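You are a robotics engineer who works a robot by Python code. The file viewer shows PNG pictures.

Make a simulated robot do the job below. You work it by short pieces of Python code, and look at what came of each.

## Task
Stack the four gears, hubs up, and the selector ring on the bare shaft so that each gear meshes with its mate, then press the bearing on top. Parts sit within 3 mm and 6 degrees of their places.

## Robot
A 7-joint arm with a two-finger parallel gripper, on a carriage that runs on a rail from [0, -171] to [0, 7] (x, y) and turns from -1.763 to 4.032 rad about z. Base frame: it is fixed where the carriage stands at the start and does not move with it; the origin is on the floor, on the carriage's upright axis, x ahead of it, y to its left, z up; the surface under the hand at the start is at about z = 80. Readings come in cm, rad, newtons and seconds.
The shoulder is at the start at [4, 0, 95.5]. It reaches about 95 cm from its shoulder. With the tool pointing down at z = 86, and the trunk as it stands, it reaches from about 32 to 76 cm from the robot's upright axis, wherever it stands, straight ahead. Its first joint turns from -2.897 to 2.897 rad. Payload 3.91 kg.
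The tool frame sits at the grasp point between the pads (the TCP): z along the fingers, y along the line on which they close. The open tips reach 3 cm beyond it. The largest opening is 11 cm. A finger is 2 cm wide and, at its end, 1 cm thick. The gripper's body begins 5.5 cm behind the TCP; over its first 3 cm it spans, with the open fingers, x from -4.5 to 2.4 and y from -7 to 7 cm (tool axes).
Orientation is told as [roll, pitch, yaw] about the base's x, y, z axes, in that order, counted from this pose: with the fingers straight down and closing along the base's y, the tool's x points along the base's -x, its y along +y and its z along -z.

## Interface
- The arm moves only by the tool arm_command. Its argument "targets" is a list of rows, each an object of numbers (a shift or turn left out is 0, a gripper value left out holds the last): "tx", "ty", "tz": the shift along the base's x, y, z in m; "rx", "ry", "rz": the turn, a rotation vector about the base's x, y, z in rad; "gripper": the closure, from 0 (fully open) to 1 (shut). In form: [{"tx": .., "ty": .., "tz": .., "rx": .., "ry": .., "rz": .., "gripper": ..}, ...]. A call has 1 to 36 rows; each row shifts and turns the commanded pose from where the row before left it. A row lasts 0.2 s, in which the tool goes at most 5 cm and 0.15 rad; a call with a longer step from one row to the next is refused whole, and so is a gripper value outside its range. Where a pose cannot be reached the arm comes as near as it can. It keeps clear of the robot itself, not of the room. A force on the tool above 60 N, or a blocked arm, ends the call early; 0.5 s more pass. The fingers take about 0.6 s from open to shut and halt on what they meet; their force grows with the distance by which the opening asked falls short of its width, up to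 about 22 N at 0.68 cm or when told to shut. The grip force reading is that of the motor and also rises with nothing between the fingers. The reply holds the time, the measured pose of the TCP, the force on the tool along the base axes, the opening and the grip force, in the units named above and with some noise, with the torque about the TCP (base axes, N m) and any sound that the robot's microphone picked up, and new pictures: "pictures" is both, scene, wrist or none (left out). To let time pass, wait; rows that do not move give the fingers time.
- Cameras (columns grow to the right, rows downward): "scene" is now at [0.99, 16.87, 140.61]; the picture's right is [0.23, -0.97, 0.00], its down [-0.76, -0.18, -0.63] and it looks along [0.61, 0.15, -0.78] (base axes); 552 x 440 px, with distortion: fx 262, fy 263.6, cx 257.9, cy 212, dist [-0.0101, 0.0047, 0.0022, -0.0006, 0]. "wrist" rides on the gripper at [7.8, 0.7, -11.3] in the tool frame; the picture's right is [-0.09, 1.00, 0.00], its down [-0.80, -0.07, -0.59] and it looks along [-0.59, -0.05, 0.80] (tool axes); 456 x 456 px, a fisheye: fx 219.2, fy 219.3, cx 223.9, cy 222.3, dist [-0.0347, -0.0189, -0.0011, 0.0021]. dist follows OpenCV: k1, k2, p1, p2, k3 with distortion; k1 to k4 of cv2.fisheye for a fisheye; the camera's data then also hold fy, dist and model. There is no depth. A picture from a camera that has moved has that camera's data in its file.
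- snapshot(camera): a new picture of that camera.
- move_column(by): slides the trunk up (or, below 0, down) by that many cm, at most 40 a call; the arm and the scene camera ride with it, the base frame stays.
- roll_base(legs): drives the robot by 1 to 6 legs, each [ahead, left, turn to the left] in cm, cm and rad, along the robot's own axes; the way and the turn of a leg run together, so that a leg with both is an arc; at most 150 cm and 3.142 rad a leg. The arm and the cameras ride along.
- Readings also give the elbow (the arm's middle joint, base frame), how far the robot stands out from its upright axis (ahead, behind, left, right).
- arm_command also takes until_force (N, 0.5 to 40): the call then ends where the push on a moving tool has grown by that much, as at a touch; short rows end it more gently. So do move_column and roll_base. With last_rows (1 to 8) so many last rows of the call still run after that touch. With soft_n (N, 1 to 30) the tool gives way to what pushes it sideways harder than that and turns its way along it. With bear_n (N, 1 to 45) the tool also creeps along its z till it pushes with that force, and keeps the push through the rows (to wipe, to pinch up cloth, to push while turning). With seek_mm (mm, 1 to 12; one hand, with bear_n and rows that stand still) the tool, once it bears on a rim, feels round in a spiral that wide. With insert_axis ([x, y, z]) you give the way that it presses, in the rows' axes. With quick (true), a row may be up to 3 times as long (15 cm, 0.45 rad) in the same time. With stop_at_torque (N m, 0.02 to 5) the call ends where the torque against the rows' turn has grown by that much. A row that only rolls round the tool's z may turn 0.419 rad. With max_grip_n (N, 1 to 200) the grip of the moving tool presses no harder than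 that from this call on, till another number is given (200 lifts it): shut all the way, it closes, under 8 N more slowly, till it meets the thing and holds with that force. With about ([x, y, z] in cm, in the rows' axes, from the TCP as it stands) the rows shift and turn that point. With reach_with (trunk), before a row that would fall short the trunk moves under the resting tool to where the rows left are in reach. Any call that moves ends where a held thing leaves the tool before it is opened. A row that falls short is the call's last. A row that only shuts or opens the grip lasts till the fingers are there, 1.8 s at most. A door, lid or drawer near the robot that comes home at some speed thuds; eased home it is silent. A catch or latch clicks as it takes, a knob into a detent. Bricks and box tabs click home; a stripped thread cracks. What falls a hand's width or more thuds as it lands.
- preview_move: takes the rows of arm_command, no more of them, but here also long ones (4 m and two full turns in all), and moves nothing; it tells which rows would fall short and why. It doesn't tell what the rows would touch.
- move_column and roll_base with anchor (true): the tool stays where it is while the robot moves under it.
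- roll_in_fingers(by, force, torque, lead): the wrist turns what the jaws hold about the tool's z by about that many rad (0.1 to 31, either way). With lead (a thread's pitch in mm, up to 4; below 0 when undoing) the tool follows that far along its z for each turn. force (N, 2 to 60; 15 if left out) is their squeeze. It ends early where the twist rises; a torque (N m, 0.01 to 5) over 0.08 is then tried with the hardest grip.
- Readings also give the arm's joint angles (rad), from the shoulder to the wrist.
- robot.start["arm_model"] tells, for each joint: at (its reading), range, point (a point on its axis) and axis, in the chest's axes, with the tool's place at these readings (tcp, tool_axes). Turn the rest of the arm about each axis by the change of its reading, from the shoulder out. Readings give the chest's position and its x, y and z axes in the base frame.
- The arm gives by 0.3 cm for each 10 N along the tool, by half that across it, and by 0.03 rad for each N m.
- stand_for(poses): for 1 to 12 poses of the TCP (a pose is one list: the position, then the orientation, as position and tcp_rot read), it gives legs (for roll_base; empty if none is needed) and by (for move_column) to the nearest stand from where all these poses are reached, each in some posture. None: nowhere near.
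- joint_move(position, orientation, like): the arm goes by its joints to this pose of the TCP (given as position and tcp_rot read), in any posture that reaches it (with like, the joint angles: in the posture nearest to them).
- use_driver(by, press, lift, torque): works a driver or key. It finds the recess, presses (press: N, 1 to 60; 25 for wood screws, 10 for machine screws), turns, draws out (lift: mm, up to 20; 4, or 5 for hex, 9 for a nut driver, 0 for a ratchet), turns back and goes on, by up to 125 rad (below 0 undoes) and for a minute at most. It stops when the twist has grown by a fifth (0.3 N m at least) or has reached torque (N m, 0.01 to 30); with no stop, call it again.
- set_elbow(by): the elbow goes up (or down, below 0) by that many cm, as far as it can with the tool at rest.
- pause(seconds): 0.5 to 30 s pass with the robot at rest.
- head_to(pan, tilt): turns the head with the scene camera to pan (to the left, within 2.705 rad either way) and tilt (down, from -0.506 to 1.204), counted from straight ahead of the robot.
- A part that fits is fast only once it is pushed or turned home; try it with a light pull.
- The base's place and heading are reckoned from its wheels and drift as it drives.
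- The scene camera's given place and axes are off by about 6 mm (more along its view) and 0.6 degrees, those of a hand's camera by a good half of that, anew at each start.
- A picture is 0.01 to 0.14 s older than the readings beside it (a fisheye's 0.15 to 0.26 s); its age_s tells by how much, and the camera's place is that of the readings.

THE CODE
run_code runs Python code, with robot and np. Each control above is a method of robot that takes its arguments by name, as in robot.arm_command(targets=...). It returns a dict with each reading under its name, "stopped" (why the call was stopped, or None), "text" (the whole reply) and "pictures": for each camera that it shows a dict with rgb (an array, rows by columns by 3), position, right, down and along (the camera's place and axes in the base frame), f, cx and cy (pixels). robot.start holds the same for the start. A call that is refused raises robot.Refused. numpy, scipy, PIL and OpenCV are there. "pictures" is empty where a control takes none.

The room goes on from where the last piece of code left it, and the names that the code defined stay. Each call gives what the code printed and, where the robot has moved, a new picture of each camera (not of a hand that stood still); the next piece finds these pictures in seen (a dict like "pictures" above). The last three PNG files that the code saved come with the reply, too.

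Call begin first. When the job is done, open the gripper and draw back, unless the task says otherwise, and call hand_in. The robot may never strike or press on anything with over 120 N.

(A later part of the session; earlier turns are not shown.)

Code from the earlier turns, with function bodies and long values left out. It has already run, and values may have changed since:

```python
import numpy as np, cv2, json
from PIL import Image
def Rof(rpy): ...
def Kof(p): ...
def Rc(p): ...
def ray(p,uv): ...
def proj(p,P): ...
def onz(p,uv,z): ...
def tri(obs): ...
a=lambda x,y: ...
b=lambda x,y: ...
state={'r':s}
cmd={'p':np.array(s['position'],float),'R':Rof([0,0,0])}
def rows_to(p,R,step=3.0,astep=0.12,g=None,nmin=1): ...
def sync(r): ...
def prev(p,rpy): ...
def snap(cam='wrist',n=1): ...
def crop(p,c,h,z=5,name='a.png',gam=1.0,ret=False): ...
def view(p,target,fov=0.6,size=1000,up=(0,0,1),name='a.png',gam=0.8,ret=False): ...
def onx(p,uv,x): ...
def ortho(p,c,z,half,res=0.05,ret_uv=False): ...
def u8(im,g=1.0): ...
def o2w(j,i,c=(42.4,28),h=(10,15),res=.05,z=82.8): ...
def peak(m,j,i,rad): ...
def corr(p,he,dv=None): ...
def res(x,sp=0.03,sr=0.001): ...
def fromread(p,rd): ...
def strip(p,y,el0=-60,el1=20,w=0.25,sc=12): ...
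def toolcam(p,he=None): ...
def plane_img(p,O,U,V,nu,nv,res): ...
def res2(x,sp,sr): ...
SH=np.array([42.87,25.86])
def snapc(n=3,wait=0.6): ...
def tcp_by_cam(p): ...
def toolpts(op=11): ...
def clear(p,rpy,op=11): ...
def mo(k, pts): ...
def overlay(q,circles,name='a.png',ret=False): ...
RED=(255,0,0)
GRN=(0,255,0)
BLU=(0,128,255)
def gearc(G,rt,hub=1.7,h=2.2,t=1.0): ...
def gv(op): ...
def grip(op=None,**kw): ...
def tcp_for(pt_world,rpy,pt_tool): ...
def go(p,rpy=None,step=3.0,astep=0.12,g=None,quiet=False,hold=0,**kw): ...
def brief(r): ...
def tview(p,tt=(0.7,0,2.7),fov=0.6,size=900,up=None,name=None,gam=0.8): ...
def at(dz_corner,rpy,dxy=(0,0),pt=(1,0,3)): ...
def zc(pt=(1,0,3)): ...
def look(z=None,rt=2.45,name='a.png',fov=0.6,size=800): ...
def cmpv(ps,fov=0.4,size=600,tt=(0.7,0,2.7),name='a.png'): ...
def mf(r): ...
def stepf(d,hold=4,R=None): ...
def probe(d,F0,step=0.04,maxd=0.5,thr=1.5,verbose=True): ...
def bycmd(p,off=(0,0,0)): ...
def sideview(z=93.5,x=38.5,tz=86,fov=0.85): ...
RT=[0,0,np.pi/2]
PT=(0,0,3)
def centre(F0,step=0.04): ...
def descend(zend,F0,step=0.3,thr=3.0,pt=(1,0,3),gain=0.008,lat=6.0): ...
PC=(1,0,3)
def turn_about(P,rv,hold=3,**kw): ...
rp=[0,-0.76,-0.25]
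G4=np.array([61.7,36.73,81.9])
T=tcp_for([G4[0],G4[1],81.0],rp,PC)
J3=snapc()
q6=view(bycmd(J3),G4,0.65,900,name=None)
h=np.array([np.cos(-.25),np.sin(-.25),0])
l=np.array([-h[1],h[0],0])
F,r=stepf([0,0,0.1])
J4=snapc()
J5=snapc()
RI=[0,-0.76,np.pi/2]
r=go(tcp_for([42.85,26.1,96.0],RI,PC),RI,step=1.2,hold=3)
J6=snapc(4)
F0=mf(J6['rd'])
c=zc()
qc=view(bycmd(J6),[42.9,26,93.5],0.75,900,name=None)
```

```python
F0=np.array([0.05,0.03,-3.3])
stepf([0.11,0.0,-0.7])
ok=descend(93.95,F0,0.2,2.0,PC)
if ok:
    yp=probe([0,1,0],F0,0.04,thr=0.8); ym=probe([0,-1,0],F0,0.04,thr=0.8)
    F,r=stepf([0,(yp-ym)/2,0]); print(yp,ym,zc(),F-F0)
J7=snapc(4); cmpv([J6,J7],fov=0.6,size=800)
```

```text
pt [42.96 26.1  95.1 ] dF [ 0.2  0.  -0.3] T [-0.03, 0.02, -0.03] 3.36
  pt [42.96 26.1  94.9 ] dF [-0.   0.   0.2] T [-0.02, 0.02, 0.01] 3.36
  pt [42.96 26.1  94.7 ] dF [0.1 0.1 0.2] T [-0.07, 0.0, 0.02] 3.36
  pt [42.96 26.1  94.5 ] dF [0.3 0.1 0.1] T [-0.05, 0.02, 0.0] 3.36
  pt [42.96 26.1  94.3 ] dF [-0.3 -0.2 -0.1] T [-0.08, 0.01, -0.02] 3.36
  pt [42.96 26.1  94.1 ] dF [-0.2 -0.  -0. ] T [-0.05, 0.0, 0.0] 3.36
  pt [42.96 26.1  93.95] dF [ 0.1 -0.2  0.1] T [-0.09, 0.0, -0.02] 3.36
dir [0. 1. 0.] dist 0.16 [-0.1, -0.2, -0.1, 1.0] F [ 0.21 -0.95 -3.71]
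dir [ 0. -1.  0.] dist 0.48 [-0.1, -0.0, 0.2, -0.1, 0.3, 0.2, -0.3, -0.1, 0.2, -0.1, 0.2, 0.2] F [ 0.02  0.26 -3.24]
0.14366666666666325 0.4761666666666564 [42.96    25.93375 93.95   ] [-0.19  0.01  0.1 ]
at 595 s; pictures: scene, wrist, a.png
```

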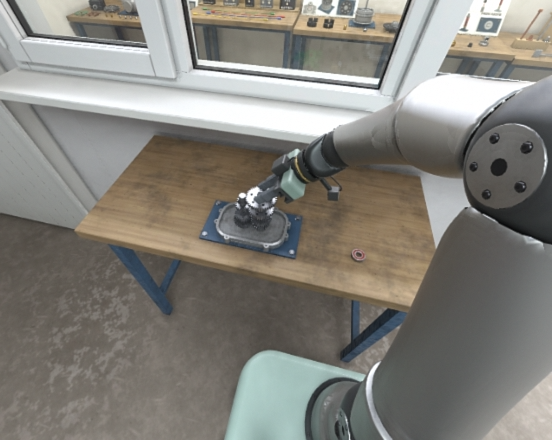

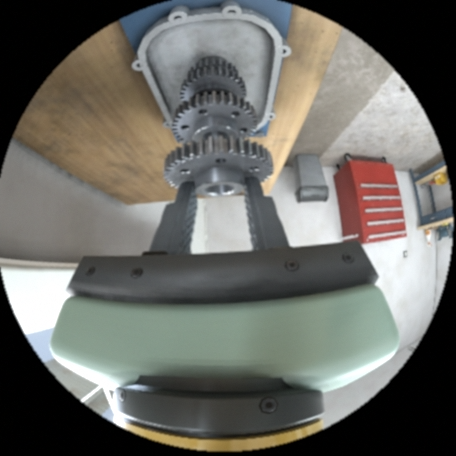

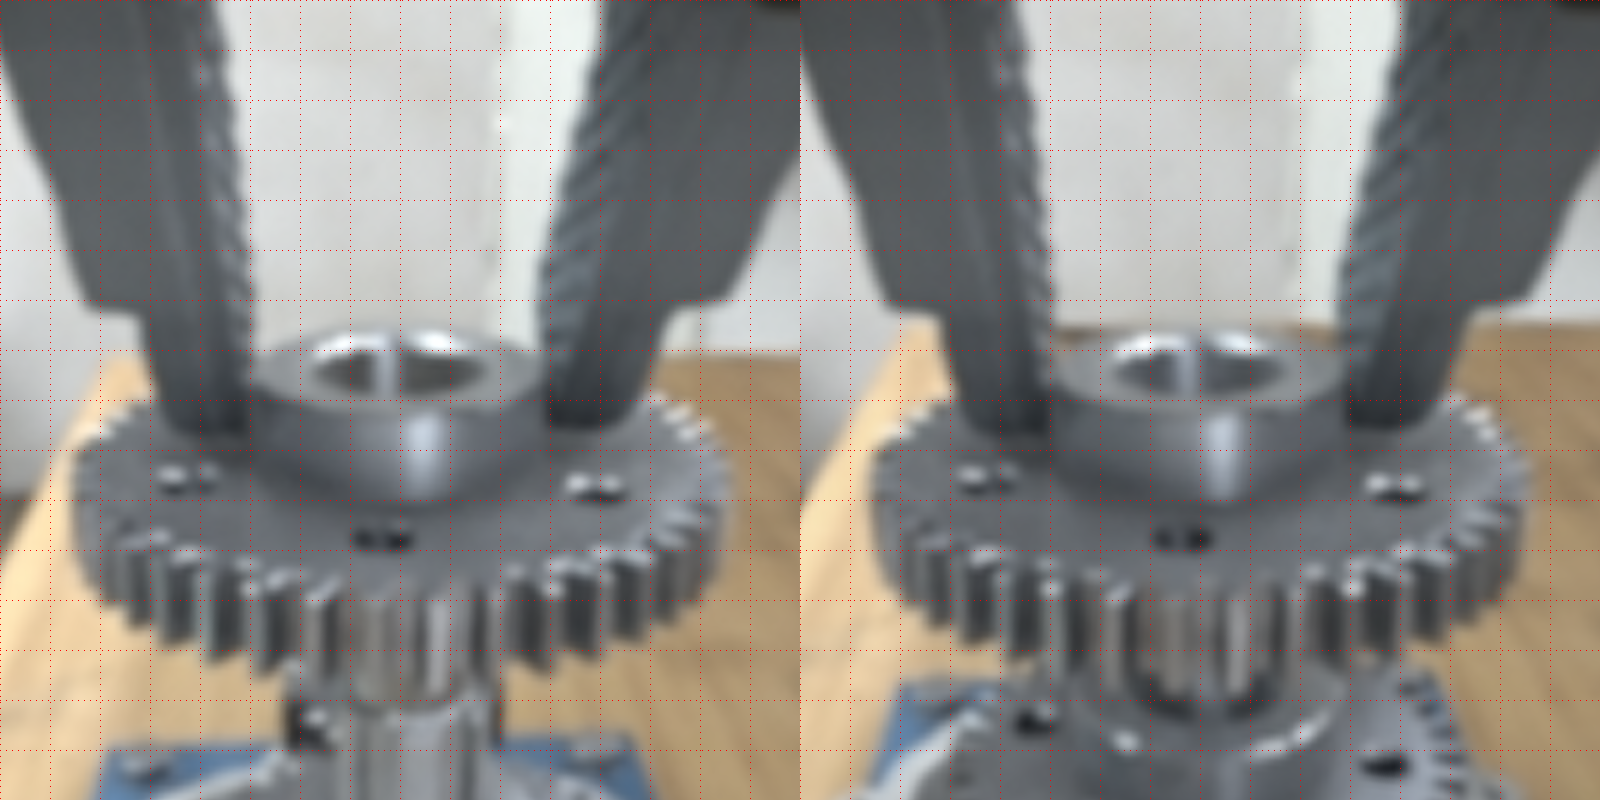

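```python
stepf([0,-0.02,0])
ok=descend(91.0,F0,0.08,2.5,PC,gain=0.012)
J8=snapc(4); cmpv([J6,J8],fov=0.6,size=800)
```

```text
pt [42.96 25.91 93.87] dF [-0.1 -0.2  0.1] T [-0.04, 0.03, 0.0] 3.36
  pt [42.96 25.91 93.79] dF [-0.2 -0.2 -0. ] T [-0.02, 0.01, 0.01] 3.36
  pt [42.96 25.91 93.71] dF [-0.1 -0.   0.1] T [-0.02, 0.0, -0.01] 3.36
  pt [42.96 25.91 93.63] dF [-0.   0.1  0.2] T [-0.03, 0.0, -0.03] 3.36
  pt [42.96 25.91 93.55] dF [-0.2  0.2  0.2] T [-0.05, -0.01, -0.05] 3.36
  pt [42.96 25.91 93.47] dF [0.2 1.2 0.5] T [0.0, 0.0, -0.03] 3.36
  pt [42.96 25.93 93.39] dF [ 0.8  0.3 -0.1] T [0.0, 0.0, 0.0] 3.36
  pt [42.97 25.93 93.31] dF [2.1 0.4 0.3] T [0.02, -0.1, -0.02] 3.36
  pt [43.   25.93 93.23] dF [ 0.4 -0.3 -0.4] T [-0.04, 0.01, -0.05] 3.36
  pt [43.   25.93 93.15] dF [-0.3  0.6  0.2] T [0.02, 0.01, 0.01] 3.36
  pt [43.   25.93 93.07] dF [-0.1 -0.5  0.2] T [-0.05, -0.01, 0.0] 3.36
  pt [43.   25.93 92.99] dF [-0.  0.  0.] T [-0.04, 0.03, -0.02] 3.36
  pt [43.   25.93 92.91] dF [1.2 0.6 0.3] T [-0.01, -0.06, -0.02] 3.36
  pt [43.01 25.93 92.83] dF [ 0.4 -0.4 -0.1] T [-0.03, 0.0, -0.02] 3.36
  pt [43.01 25.93 92.75] dF [ 0.1 -0.2 -0. ] T [-0.06, -0.01, -0.01] 3.36
  pt [43.01 25.93 92.67] dF [ 0.1 -0.2  0.4] T [-0.07, 0.0, -0.02] 3.36
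  pt [43.01 25.93 92.59] dF [-0.1 -0.6 -0. ] T [-0.06, 0.0, -0.01] 3.36
  pt [43.01 25.93 92.51] dF [-0.1 -0.8  0. ] T [-0.05, 0.0, -0.01] 3.36
  pt [43.01 25.92 92.43] dF [-0.1 -0.8 -0.1] T [-0.09, 0.0, 0.04] 3.36
  pt [43.01 25.91 92.35] dF [ 0.2 -0.8  0.2] T [-0.07, -0.02, -0.02] 3.36
  pt [43.01 25.9  92.27] dF [-0.4  0.2 -0.1] T [-0.03, 0.04, 0.0] 3.36
  pt [43.01 25.9  92.19] dF [-0.4  0.2 -0.3] T [-0.01, 0.01, 0.01] 3.36
  pt [43.01 25.9  92.11] dF [ 0.2  0.  -0.2] T [-0.04, -0.02, -0.03] 3.36
  pt [43.01 25.9  92.03] dF [ 0.6  0.1 -0.1] T [-0.07, -0.02, -0.03] 3.36
  pt [43.02 25.9  91.95] dF [ 0.3 -0.2  0. ] T [-0.06, -0.01, 0.03] 3.36
  pt [43.02 25.9  91.87] dF [0.3 0.  0.4] T [-0.05, 0.02, 0.03] 3.36
  pt [43.02 25.9  91.79] dF [-0.2  0.4  0.1] T [-0.02, -0.01, 0.03] 3.36
  pt [43.02 25.9  91.71] dF [ 0.3 -0.2  1.2] T [-0.05, 0.02, -0.03] 3.36
  pt [43.02 25.9  91.63] dF [-0.5  1.7  3.8] T [0.04, 0.02, 0.01] 3.36
at 623 s; pictures: scene, wrist, a.png
```

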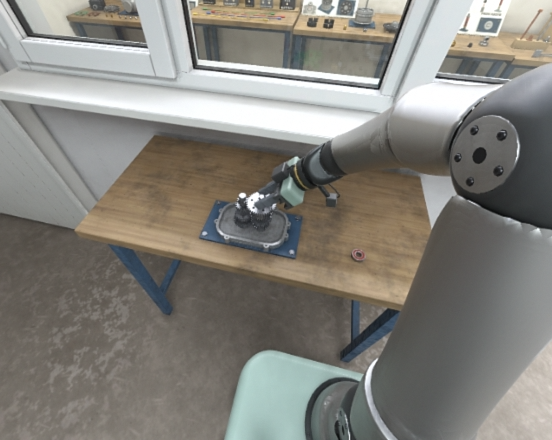

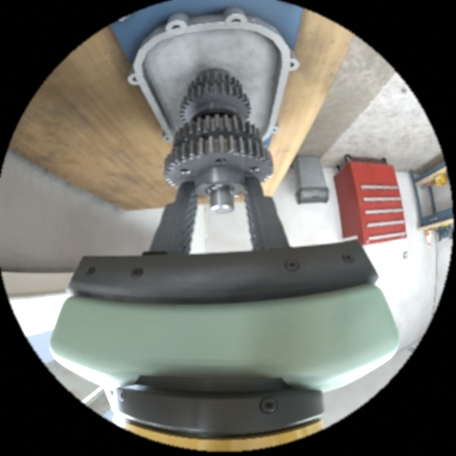

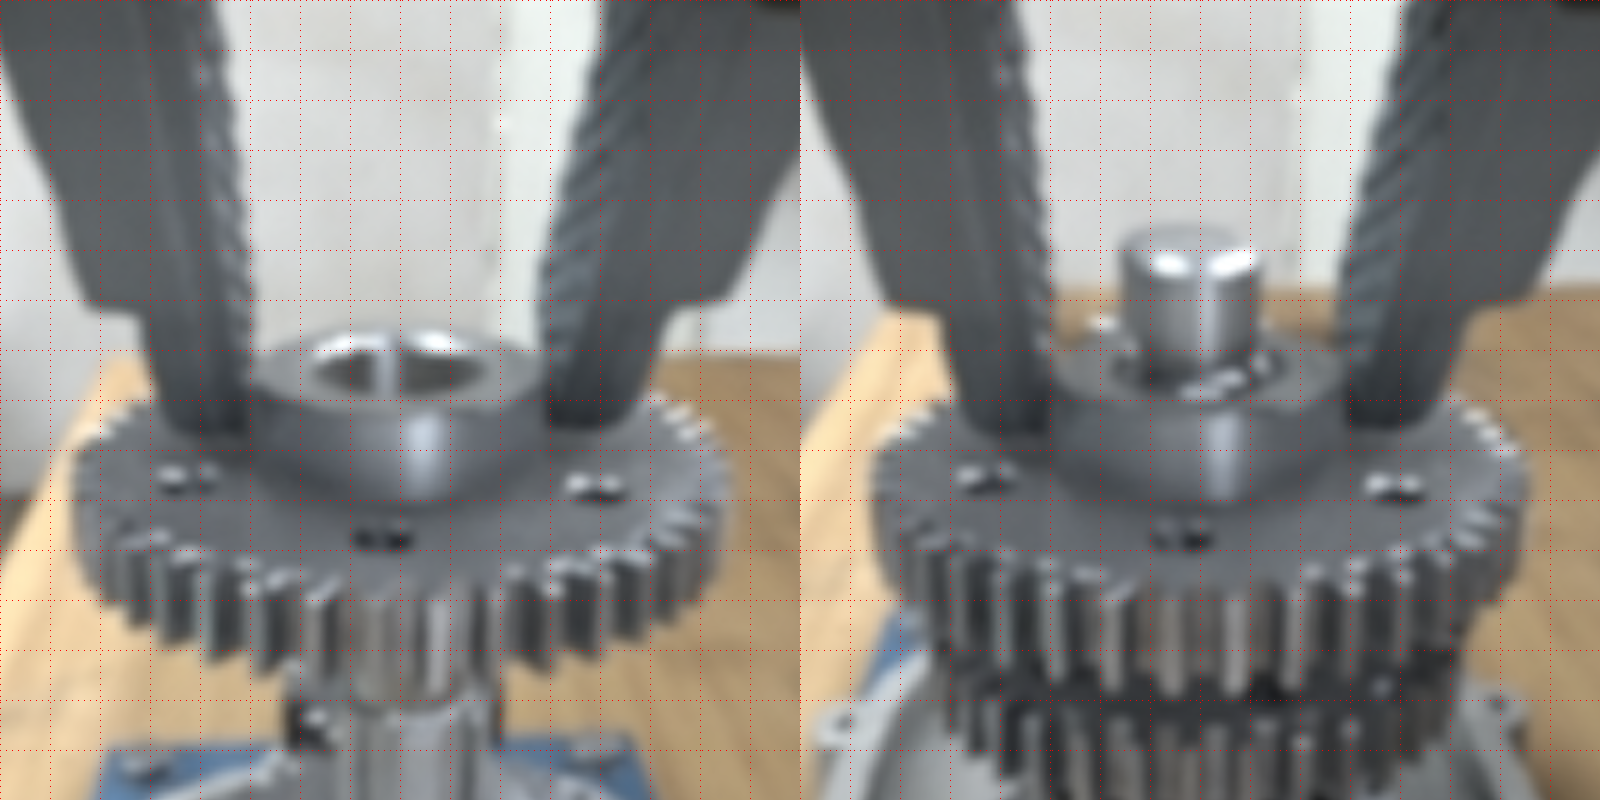

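```python
for i in range(2):
    F,r=stepf([0,0.01,-0.05]); print(zc().round(2),(F-F0).round(1),r['ft_torque'])
F,r=stepf([0,0,0.08]); print(F-F0)
grip(4.6)
r=go(cmd['p']+[0,-0.8,1.0],step=0.5,until_force=5)
r=go(cmd['p']+[0,-3,4],step=1.5,until_force=8)
r=go([42,22,102],step=2.5)
r=go([40,26,102],[0,-0.6,0.8],g=0); print(r['elbow'],r['joint angles'])
clear([37.5,27.8,92.5],[0,-0.8,0])
D4,q_=sideview(92.5,37.5,89,0.8); print(state['r']['elbow'],state['r']['joint angles'])
```

```text
[43.02 25.91 91.58] [1.  3.3 6.6] [0.1, 0.04, -0.01]
[43.02 25.92 91.53] [-0.3  1.4  6.2] [0.06, 0.09, -0.03]
[-0.46  1.3   6.13]
t 627.8 pos [43.03, 24.52, 94.46] rot [0.0, -0.765, 1.571] F [0.07, -0.05, -0.69]m T [-0.03, -0.01, -0.05] open 4.64 gf 0.0 | cmd [43.02 24.58 94.47]
t 628.9 pos [43.17, 23.83, 95.57] rot [-0.004, -0.756, 1.573] F [0.2, 0.9, 0.4] T [-0.01, -0.04, -0.03] open 4.64 gf 0.2 | cmd [43.02 23.78 95.47]
t 631.4 pos [42.9, 20.8, 99.28] rot [-0.002, -0.759, 1.57] F [0.2, -0.3, 0.8] T [-0.01, 0.01, 0.02] open 4.64 gf 0.0 | cmd [43.02 20.78 99.47]
t 632.3 pos [41.87, 21.96, 101.84] rot [-0.003, -0.755, 1.572] F [0.3, -0.8, 0.2] T [-0.02, -0.01, 0.02] open 4.64 gf 0.0 | cmd [ 42.  22. 102.]
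t 634.0 pos [39.95, 25.94, 101.93] rot [-0.001, -0.598, 0.803] F [1.0, -0.6, 0.3] T [-0.01, 0.0, -0.02] open 10.97 gf 0.0 | cmd [ 40.  26. 102.]
[3.72, 0.63, 133.87] [-0.253, -0.101, 0.29, 2.199, 0.374, 0.483, -0.534]
{'body': {}, 'wrist': {}, 'cam': {}, 'fing': {'shaft': 3.4, 'lay': 2.1}}
[15.24, 2.97, 131.98] [0.028, 0.248, 1.096, 2.354, -1.489, 0.867, 2.182]
at 641 s; pictures: scene, wrist, a.png
```

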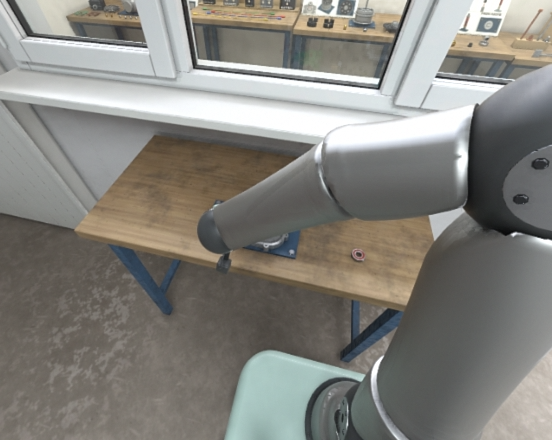

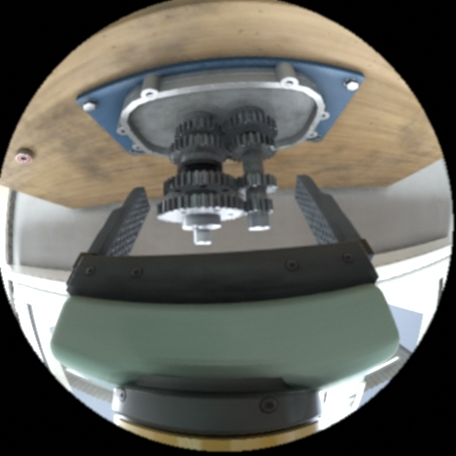

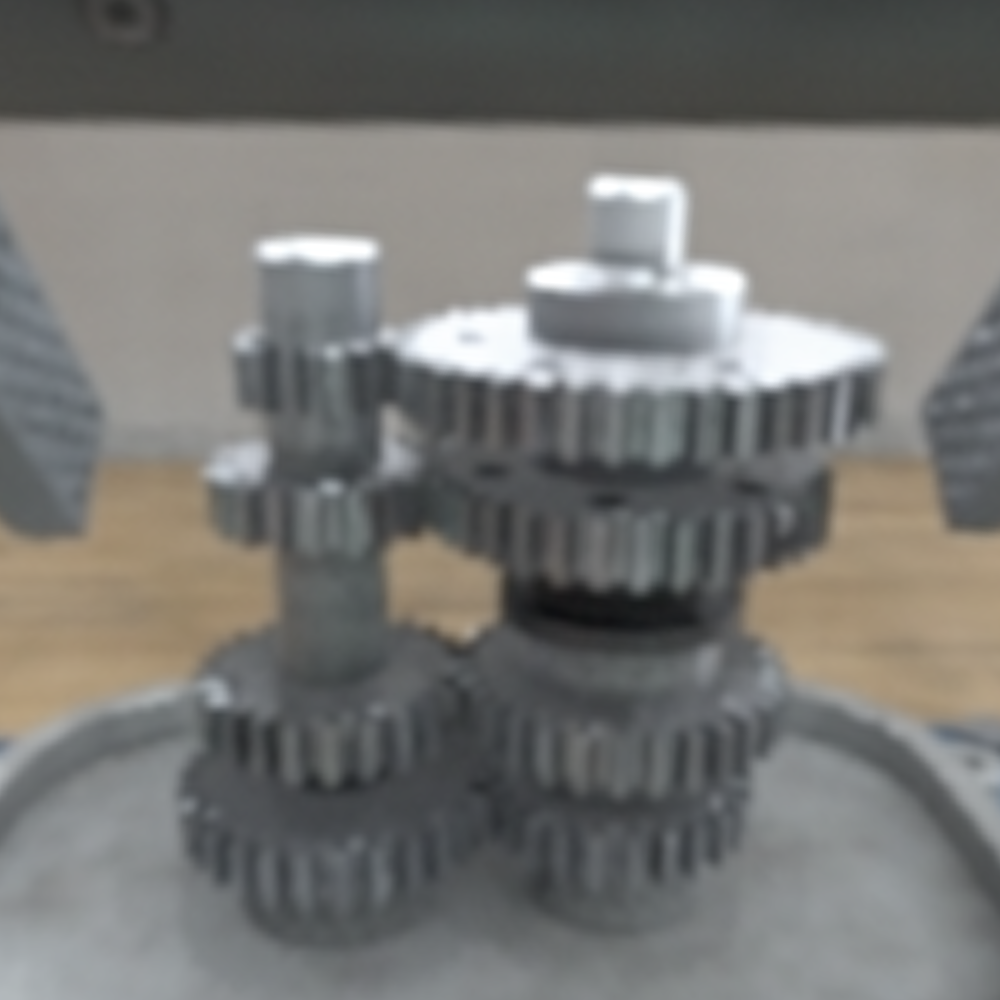

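```python
r=go([37.5,27.8,102],[0,-0.8,0],step=2,quiet=True)
r=go([41,20,103],[0,0,0.6]); print(r['elbow'],r['joint angles'])
r=go([41,4,97],RT); print(r['elbow'],r['joint angles'])
r=go([40.55,4,87],RT,step=2,g=gv(6),hold=2); K1=snapc()
r=go([40.55,-0.8,85.5],RT,step=1.5,hold=2); K2=snapc(); print(r['elbow'],r['joint angles'])
Image.fromarray(np.hstack([u8(ortho(bycmd(p),(40.55,-0.8),81.15,4,0.01),0.8) for p in (K1,K2)])).save('a.png')
```

```text
t 644.3 pos [40.91, 19.98, 102.87] rot [0.0, -0.002, 0.604] F [-0.1, -0.7, -0.3] T [0.01, -0.03, 0.01] open 10.97 gf 0.0 | cmd [ 41.  20. 103.]
[11.22, 1.92, 133.0] [0.049, 0.105, 0.585, 1.857, -0.061, 1.196, -0.049]
t 646.4 pos [40.91, 3.99, 96.83] rot [0.001, -0.002, 1.575] F [0.9, -0.3, 0.4] T [-0.01, 0.0, 0.02] open 10.97 gf 0.1 | cmd [41.  4. 97.]
[8.99, 0.31, 133.25] [0.3, 0.028, 0.412, 2.112, -0.01, 1.004, -1.457]
t 648.2 pos [40.47, 3.86, 86.85] rot [0.001, -0.001, 1.575] F [0.32, 0.21, -0.22]m T [0.02, -0.03, 0.0] open 5.94 gf 0.0 | cmd [40.55  4.   87.  ]
t 650.1 pos [40.44, -0.86, 85.34] rot [0.001, -0.002, 1.575] F [-0.14, -0.32, -0.63]m T [0.0, 0.03, -0.04] open 5.94 gf 0.2 | cmd [40.55 -0.8  85.5 ]
[15.59, -2.66, 131.88] [0.349, 0.218, 0.353, 2.279, -0.12, 0.661, -1.482]
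at 651 s; pictures: scene, wrist, a.png
```

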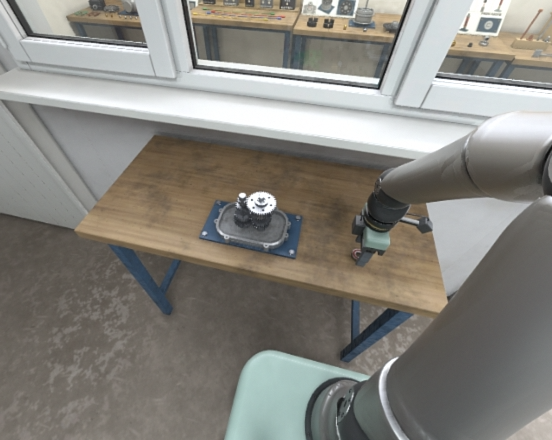

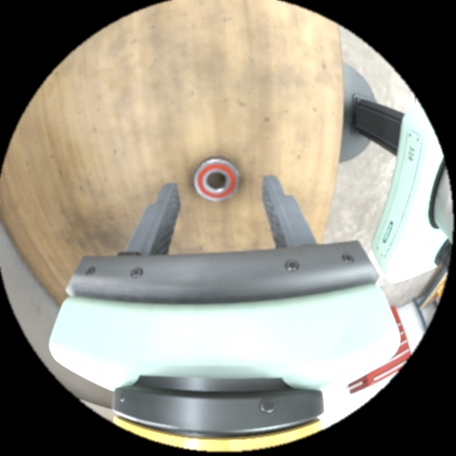

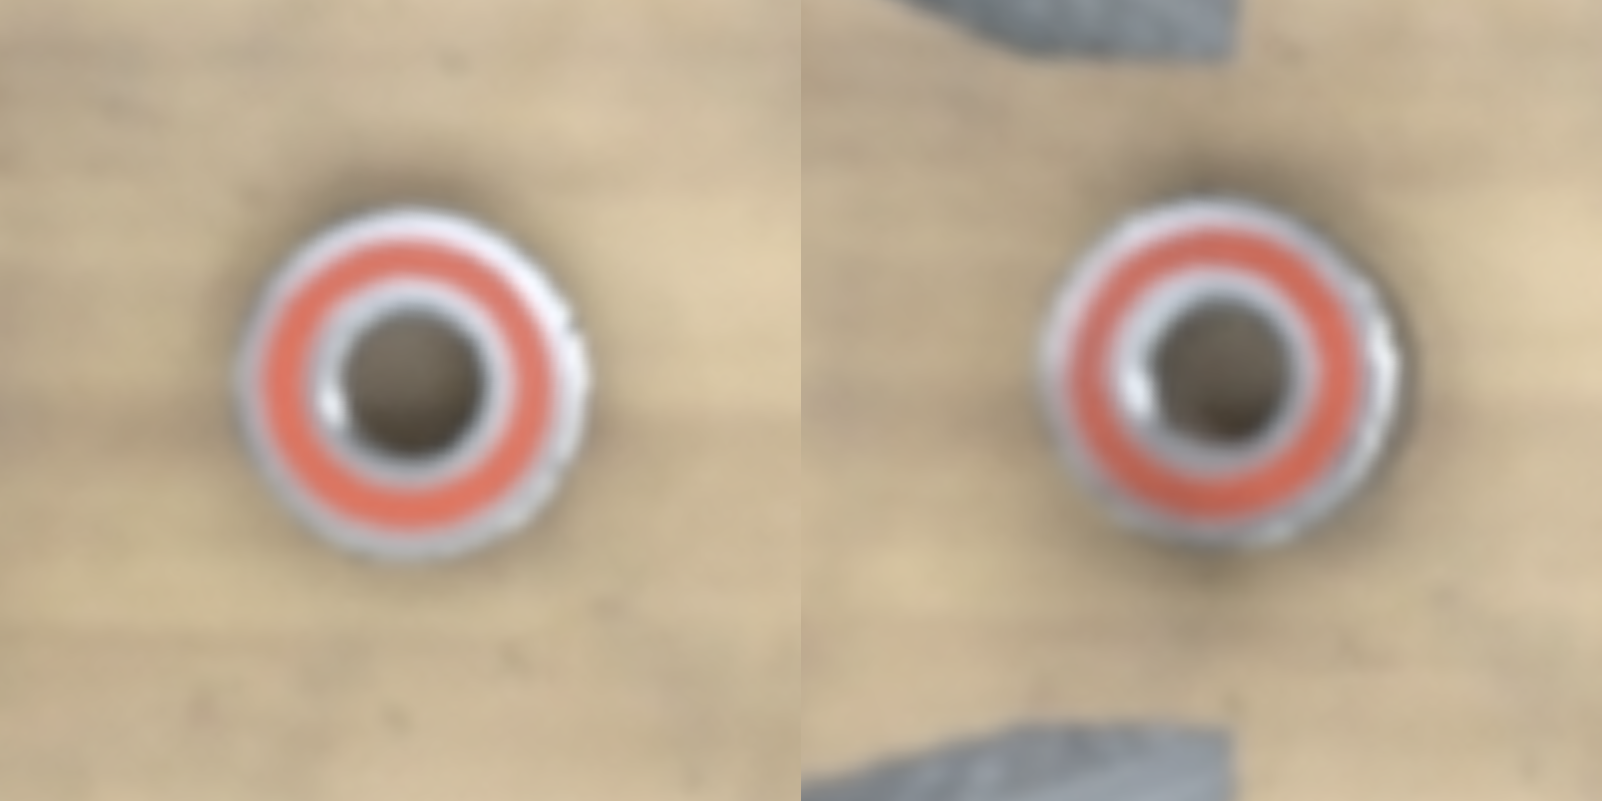

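```python
r=go([40.79,-0.92,84.6],RT,step=0.6,g=gv(4.6),hold=5); F0=mf(r)
ok=descend(80.25,F0,0.25,2.0,PT)
K3=snapc()
r=grip()
r=go(cmd['p']+[0,0,2],step=0.7,hold=4); K4=snapc()
r=go([41,0,99.5],step=2.5)
r=go([42.95,26.0,99.5],RT,step=2.5); print(r['elbow'],r['joint angles'])
r=go([42.95,26.0,98.2],step=0.5,hold=4)
K5=snapc(5); F0=mf(K5['rd']); print(F0)
k5=bycmd(K5); c=zc(PT)
qa=view(k5,[*SH,94],0.6,800,name=None,gam=0.9)
ia=overlay(qa,[([c[0],c[1],c[2]+0.9],1.75,BLU),([c[0],c[1],c[2]+0.9],0.75,BLU),([c[0],c[1],92.45],1.7,GRN),([c[0],c[1],91.55],3.75,GRN)],ret=True)
Image.fromarray(np.hstack([ia,u8(ortho(k5,c,c[2]+0.9,2.5,0.00625),0.9)[:800]])).save('a.png')
```

```text
t 652.2 pos [40.69, -0.79, 84.37] rot [0.001, -0.001, 1.575] F [0.05, 0.22, -0.06]m T [-0.01, 0.03, -0.01] open 4.54 gf 0.0 | cmd [40.79 -0.92 84.6 ]
  pt [40.79 -0.92 81.35] dF [-0.1 -0.2 -0.1] T [0.02, -0.02, 0.02] 4.54
  pt [40.79 -0.92 81.1 ] dF [ 0.2  0.1 -0. ] T [0.0, -0.02, 0.02] 4.54
  pt [40.79 -0.92 80.85] dF [0.  0.1 0.3] T [0.0, 0.02, 0.01] 4.54
  pt [40.79 -0.92 80.6 ] dF [0.4 0.1 0.1] T [-0.02, 0.0, 0.01] 4.54
  pt [40.79 -0.92 80.35] dF [-0.4 -0.2 -0.1] T [0.0, -0.04, 0.05] 4.54
  pt [40.79 -0.92 80.25] dF [-0.2 -0.1  0. ] T [0.0, 0.0, 0.01] 4.54
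t 659.2 pos [40.76, -0.91, 83.16] rot [0.001, -0.001, 1.575] F [0.12, -0.36, 0.06]m T [0.01, -0.01, -0.01] open 3.38 gf 22.2 | cmd [40.79 -0.92 83.25]
t 660.7 pos [40.63, -0.91, 85.12] rot [0.001, -0.001, 1.575] F [-0.14, 0.14, -0.32]m T [-0.01, 0.02, 0.02] open 3.38 gf 22.0 | cmd [40.79 -0.92 85.25]
t 663.0 pos [40.97, 0.04, 99.44] rot [0.001, -0.001, 1.575] F [0.5, -0.7, -1.0] T [0.0, 0.01, -0.01] open 3.38 gf 22.1 | cmd [41.   0.  99.5]
t 665.6 pos [43.09, 26.01, 99.38] rot [0.0, 0.001, 1.572] F [-0.4, -0.2, 0.0] T [-0.01, -0.02, -0.01] open 3.38 gf 22.5 | cmd [42.95 26.   99.5 ]
[17.62, 2.75, 131.29] [-0.024, 0.293, 0.677, 1.768, -0.199, 1.15, -0.81]
t 667.0 pos [43.04, 26.0, 98.07] rot [-0.001, 0.002, 1.576] F [0.15, 0.24, -0.8]m T [0.01, -0.02, -0.02] open 3.38 gf 22.1 | cmd [42.95 26.   98.2 ]
[-0.06 -0.16 -0.51]
at 668 s; pictures: scene, wrist, a.png
```

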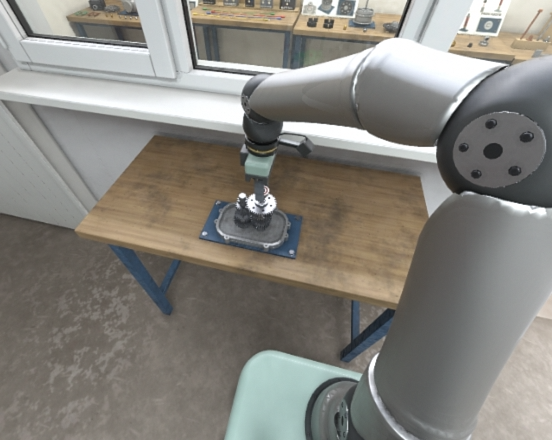

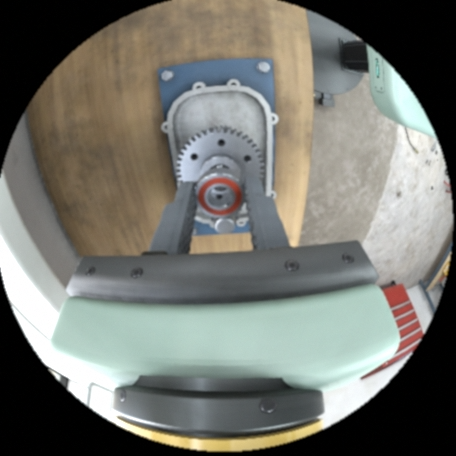

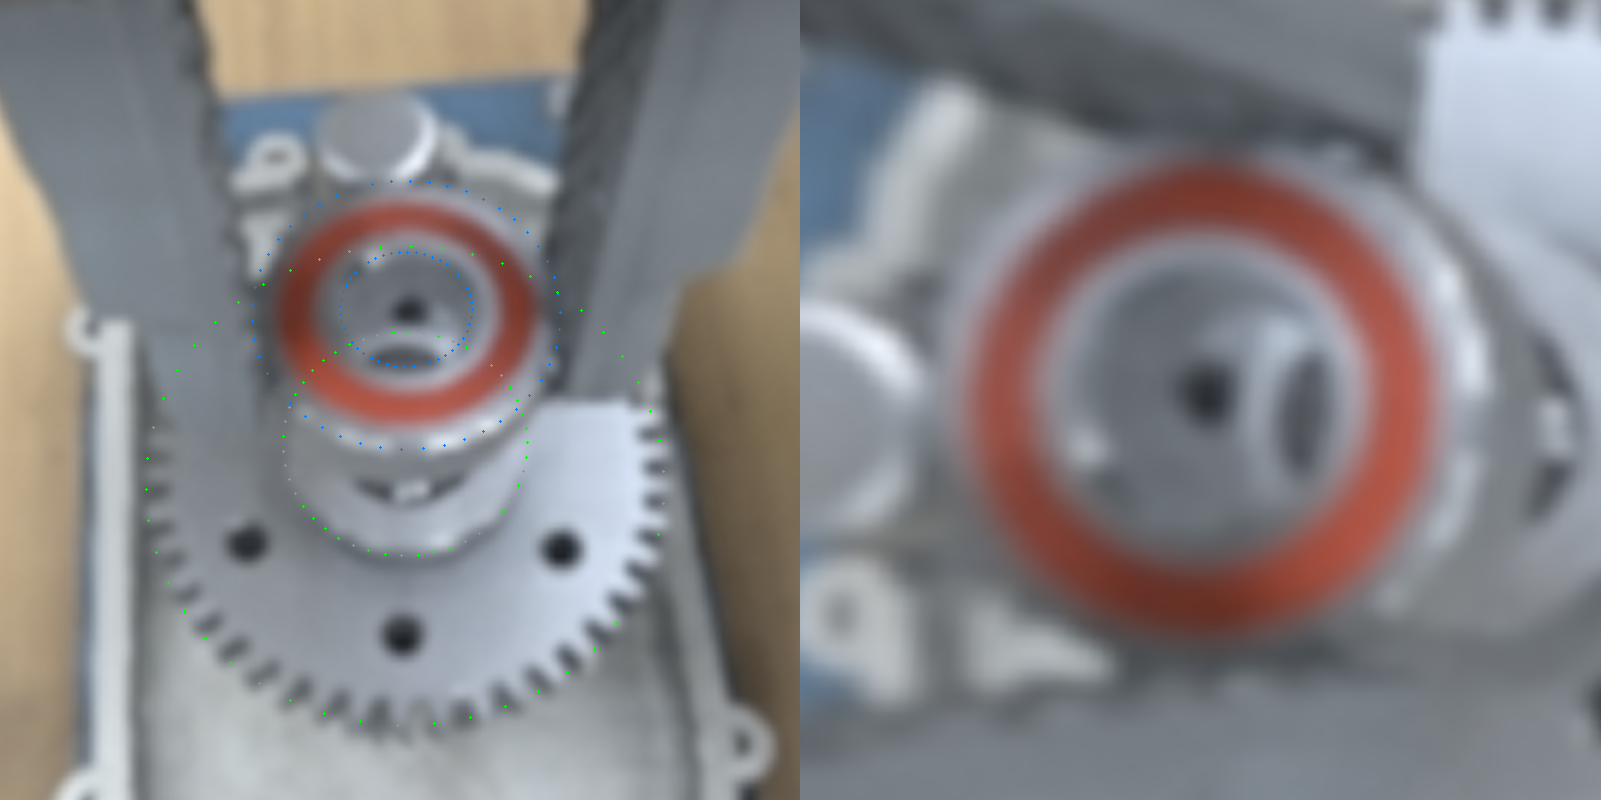

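```python
F0=np.array([0,0,-0.55])
stepf([0.02,-0.02,-0.8])
ok=descend(92.5,F0,0.07,5.0,PT,gain=0.012)
K6=snapc(4); cmpv([K5,K6],fov=0.5,size=800,tt=(0,0,2.5)) if False else None
Image.fromarray(np.hstack([tview(p,tt=(0,0,2.5),fov=0.5,size=800,up=(-1,0,0),gam=1)['rgb'] for p in (K5,K6)])).save('a.png')
```

```text
pt [42.97 25.98 94.33] dF [-0.3  0.  -0.1] T [0.01, 0.01, 0.02] 3.38
  pt [42.97 25.98 94.26] dF [-0.2 -0.1  0.3] T [0.0, 0.0, 0.06] 3.38
  pt [42.97 25.98 94.19] dF [ 0.  -0.  -0.2] T [0.03, 0.01, 0.01] 3.38
  pt [42.97 25.98 94.12] dF [ 0.2 -0.4  0.1] T [0.03, 0.01, 0.01] 3.38
  pt [42.97 25.98 94.05] dF [-0.9 -0.2  0.1] T [0.0, 0.0, -0.02] 3.38
  pt [42.96 25.98 93.98] dF [1.  0.6 1.6] T [0.03, -0.01, -0.01] 3.38
  pt [42.97 25.98 93.91] dF [0.6 1.3 2.2] T [0.04, -0.03, -0.01] 3.38
  pt [42.98 26.   93.84] dF [1.2 1.4 2.7] T [0.05, -0.04, 0.0] 3.38
  pt [42.99 26.01 93.77] dF [1.8 2.  1.4] T [0.06, -0.03, 0.0] 3.38
  pt [43.01 26.04 93.7 ] dF [1.7 1.7 0.4] T [0.02, -0.08, 0.03] 3.38
  pt [43.03 26.06 93.63] dF [0.  0.7 0.1] T [0.01, -0.02, -0.03] 3.38
  pt [43.03 26.06 93.56] dF [ 0.2  0.  -0.1] T [0.0, 0.02, 0.01] 3.38
  pt [43.03 26.06 93.49] dF [ 0.2 -0.1 -0.4] T [0.01, -0.03, -0.02] 3.38
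  pt [43.03 26.06 93.42] dF [ 0.   0.1 -0.1] T [0.0, 0.02, 0.03] 3.38
  pt [43.03 26.06 93.35] dF [-0.  -0.2  0.2] T [-0.02, -0.02, 0.0] 3.38
  pt [43.03 26.06 93.28] dF [0.  0.  0.5] T [0.02, -0.01, 0.02] 3.38
  pt [43.03 26.06 93.21] dF [-0.2  0.4 -0.3] T [0.0, 0.02, -0.01] 3.38
  pt [43.03 26.06 93.14] dF [ 0.1  0.2 -0.2] T [-0.01, 0.0, 0.01] 3.38
  pt [43.03 26.06 93.07] dF [-0.2 -0.2  0.2] T [0.0, 0.03, -0.01] 3.38
  pt [43.03 26.06 93.  ] dF [-0.2  2.1  0.7] T [0.07, 0.03, -0.01] 3.38
  pt [43.03 26.09 92.93] dF [-0.2  0.8 -0. ] T [0.0, 0.0, 0.0] 3.38
  pt [43.03 26.1  92.86] dF [ 0.4 -1.3  0.6] T [-0.02, 0.0, 0.0] 3.38
  pt [43.03 26.09 92.79] dF [ 0.  -0.4  0.3] T [-0.03, -0.03, 0.01] 3.38
  pt [43.03 26.09 92.72] dF [ 0.2 -0.5  3.4] T [0.01, -0.04, -0.04] 3.38
  pt [43.03 26.09 92.65] dF [-0.1 -0.2  3. ] T [-0.01, -0.01, -0.02] 3.38
  pt [43.03 26.09 92.58] dF [-0.2 -0.4  5.5] T [-0.02, 0.04, -0.02] 3.38
at 693 s; pictures: scene, wrist, a.png
```

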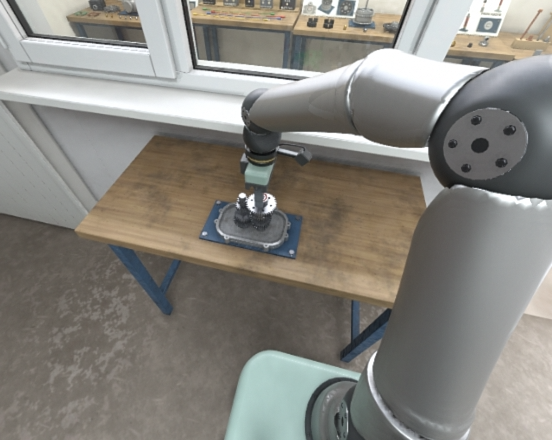

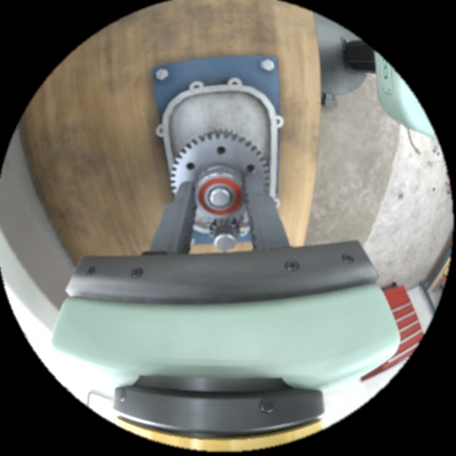

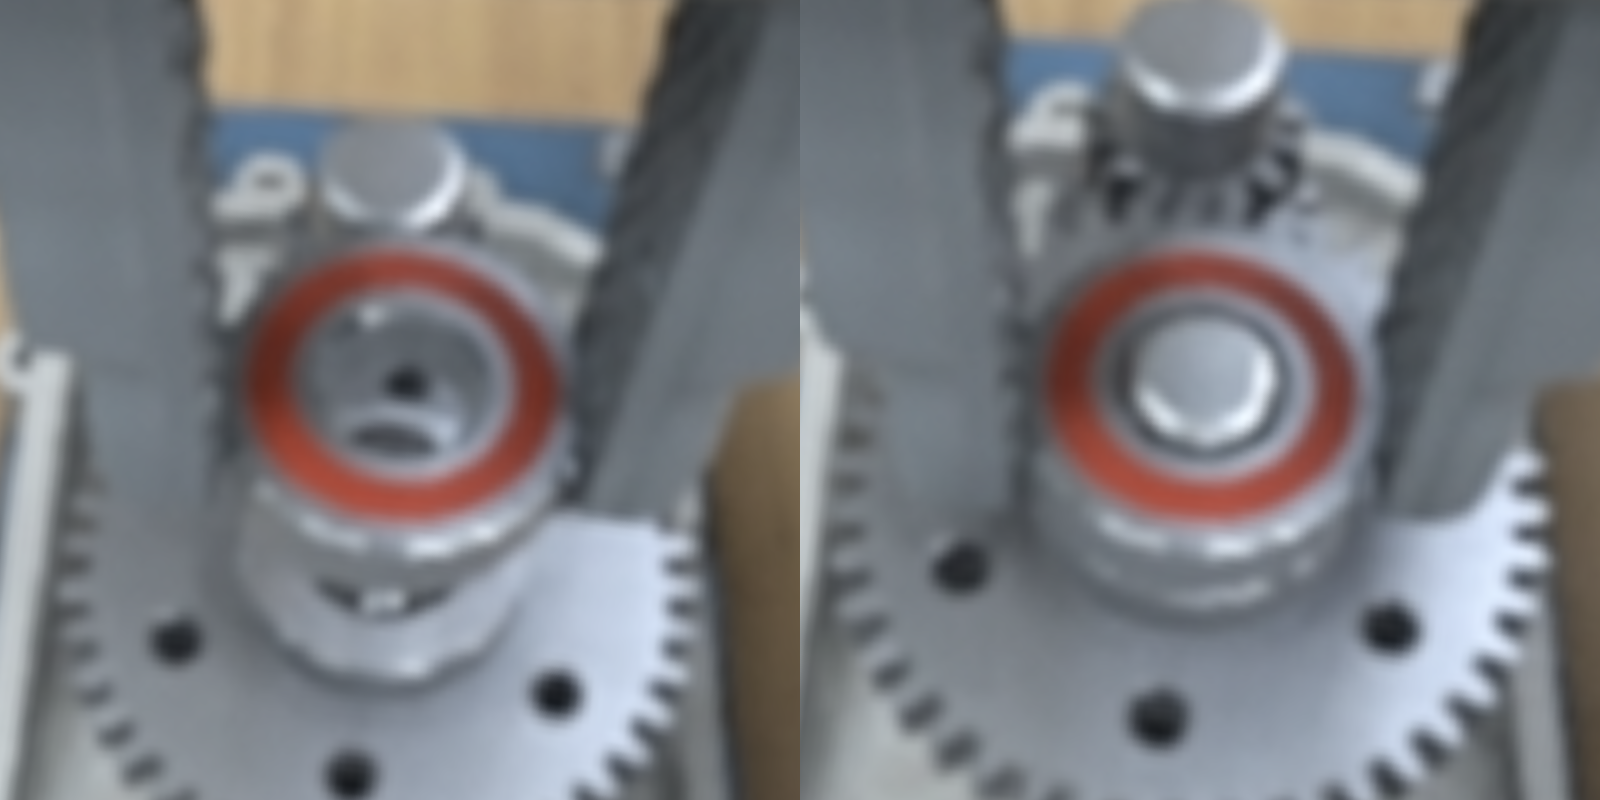

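```python
for i in range(12):
    F,r=stepf([0,0,-0.06],hold=4); print(zc(PT).round(2),(F-F0).round(1),r['position'],r['ft_torque'],r['opening'],[l for l in r['text'].split('\n') if 'sound' in l or 'heard' in l or 'click' in l],r['stopped'])
    if F[2]>22 or r['stopped']: break
K7=snapc(4); print(K7['rd']['text'])
Image.fromarray(np.hstack([tview(p,tt=(0,0,2.5),fov=0.5,size=800,up=(-1,0,0),gam=1)['rgb'] for p in (K6,K7)])).save('a.png')
```

```text
[43.03 26.09 92.52] [-0.4 -0.5  5.4] [42.95, 26.11, 95.69] [-0.01, 0.04, -0.02] 3.38 [] None
[43.03 26.09 92.46] [-0.1 -0.6  7.8] [42.95, 26.11, 95.69] [-0.04, 0.0, -0.03] 3.38 [] None
[43.03 26.09 92.4 ] [-0.3 -0.8 10.5] [42.95, 26.11, 95.69] [-0.02, 0.06, -0.06] 3.38 [] None
[43.03 26.09 92.34] [-0.5 -0.6 10.2] [42.95, 26.11, 95.69] [-0.06, 0.07, -0.04] 3.38 [] None
[43.03 26.09 92.28] [-0.6 -1.  12. ] [42.94, 26.11, 95.68] [-0.01, 0.02, -0.02] 3.38 [] None
[43.03 26.09 92.22] [-0.1 -0.8 11.9] [42.94, 26.11, 95.68] [-0.02, 0.01, -0.02] 3.38 [] None
[43.03 26.09 92.16] [-0.2 -0.8 12.2] [43.06, 26.04, 95.55] [-0.03, 0.03, -0.05] 3.38 [] None
[43.03 26.09 92.1 ] [-0.6 -0.7 12.2] [43.06, 26.04, 95.55] [0.03, 0.06, -0.03] 3.38 [] None
[43.03 26.09 92.04] [-0.8  1.  13.5] [42.94, 26.07, 95.55] [-0.04, -0.01, -0.04] 3.38 [] None
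[43.03 26.09 91.98] [-0.6  1.3 14.8] [42.94, 26.06, 95.54] [-0.01, -0.02, -0.1] 3.38 [] None
[43.03 26.09 91.92] [-0.3  0.8 12.5] [43.02, 26.05, 95.33] [0.02, -0.02, -0.04] 3.38 [] None
[43.03 26.09 91.86] [-0.4  1.3 12.3] [43.02, 26.05, 95.33] [-0.02, 0.0, -0.01] 3.38 [] None
t: 706.5
position: [43.02, 26.05, 95.33]
tcp_rot: [-0.001, -0.002, 1.573]
force: [-0.3, 1.1, 12.2]
mean force: [-0.36, 1.12, 11.85]
ft_torque: [-0.01, 0.03, -0.05]
opening: 3.38
grip_force: 21.7
joint angles: [-0.044, 0.337, 0.66, 1.836, -0.236, 1.045, -0.777]
elbow: [19.52, 2.89, 130.4]
trunk travel left (down, up): [-40.1, 18.9]
robot x, y, heading: [-0.21, 0.15, 0.001]
stands out: [48.7, 20.9, 31.7, 192.0]
chest position: [-0.07, -0.05, 95.59]
chest axes: [[1.0, 0.0, 0.0005], [0.0, 1.0, 0.0002], [-0.0005, -0.0002, 1.0]]
head pan, tilt: [0.237, 0.892]
at 707 s; pictures: scene, wrist, a.png
```

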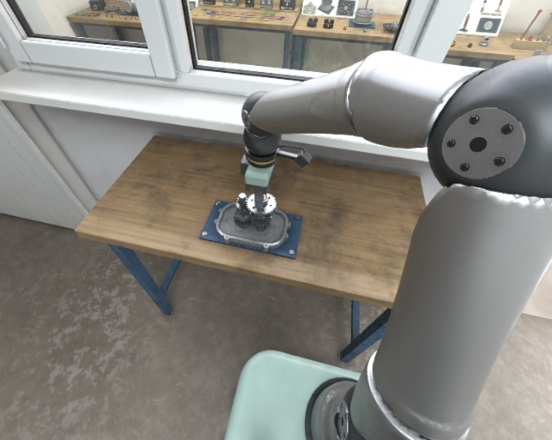

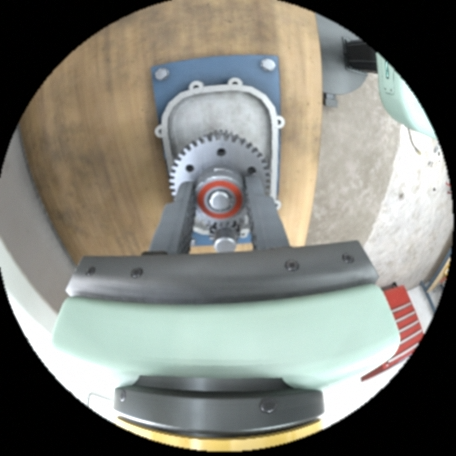

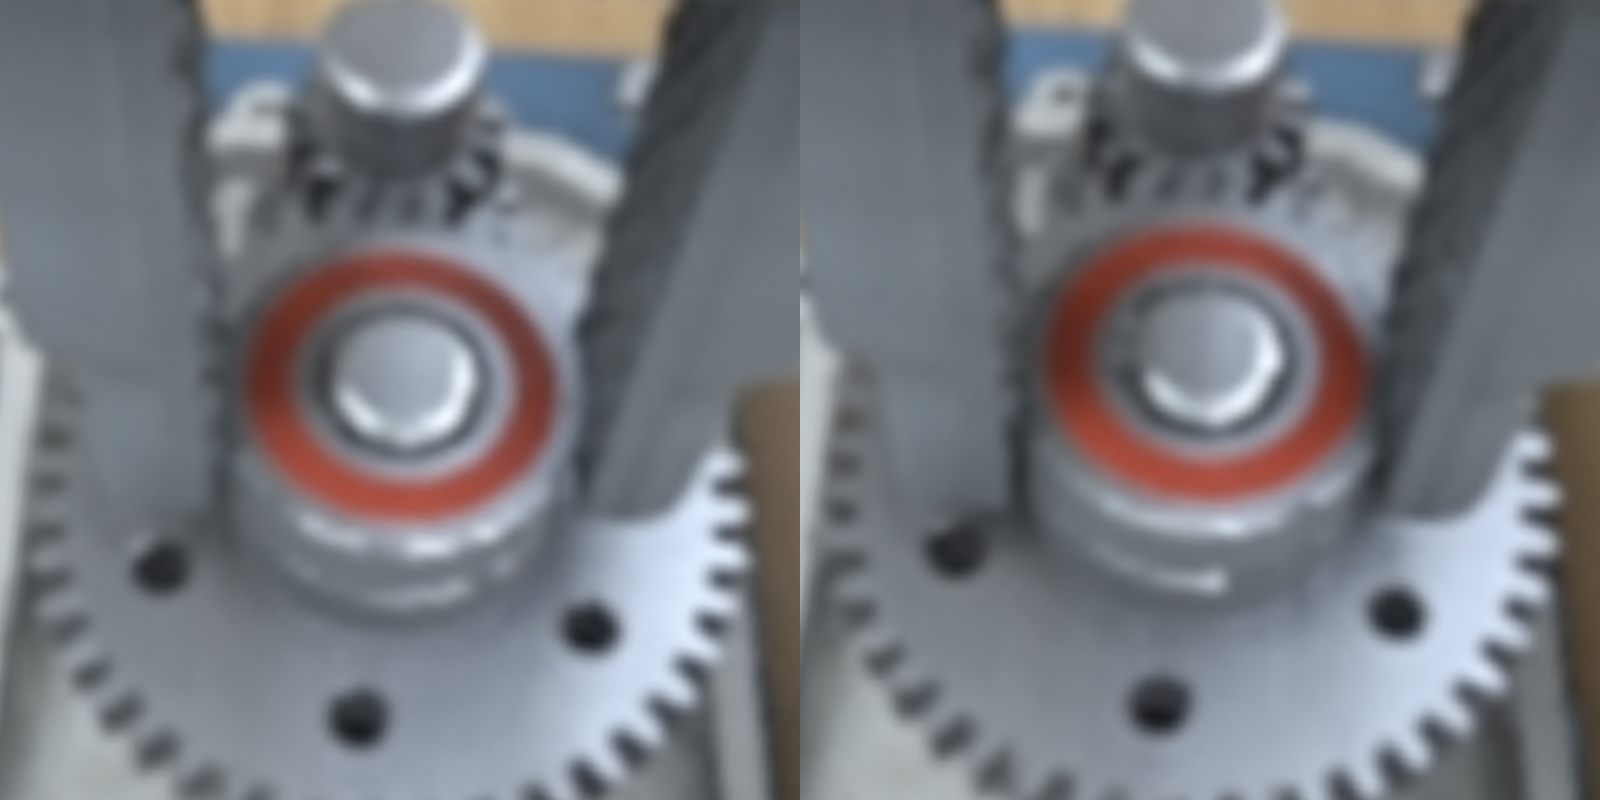

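```python
F,r=stepf([0,0,0.35]); print(F-F0)
grip(4.8)
r=go(cmd['p']+[0,0,2.5],step=0.5,until_force=6)
r=go([43,26,102],step=2)
r=go([40,27,102],[0,-0.3,0.7],g=0)
D5,q_=sideview(91.5,37.5,91.5,0.5)
Image.fromarray(np.hstack([view(p,[42.9,27,92],0.42,800,name=None,gam=1.3)['rgb'] for p in (D4,D5)])).save('a.png')
```

```text
[ 0.12 -0.32  5.18]
t 709.0 pos [43.02, 26.05, 95.34] rot [-0.001, -0.001, 1.573] F [0.3, -0.02, -0.05]m T [0.01, 0.01, 0.01] open 4.8 gf 0.1 | cmd [43.03 26.09 95.21]
t 710.4 pos [43.04, 25.96, 97.59] rot [-0.001, -0.001, 1.573] F [0.4, -0.1, 0.1] T [-0.01, -0.01, 0.02] open 4.8 gf 0.0 | cmd [43.03 26.09 97.71]
t 711.3 pos [43.02, 25.94, 101.86] rot [-0.001, -0.001, 1.573] F [-0.2, -0.5, 0.0] T [-0.02, -0.05, 0.01] open 4.8 gf 0.1 | cmd [ 43.  26. 102.]
t 713.2 pos [39.93, 26.73, 101.86] rot [0.001, -0.301, 0.694] F [0.2, 0.6, 0.0] T [-0.02, 0.0, 0.0] open 10.98 gf 0.0 | cmd [ 40.  27. 102.]
at 720 s; pictures: scene, wrist, a.png
```

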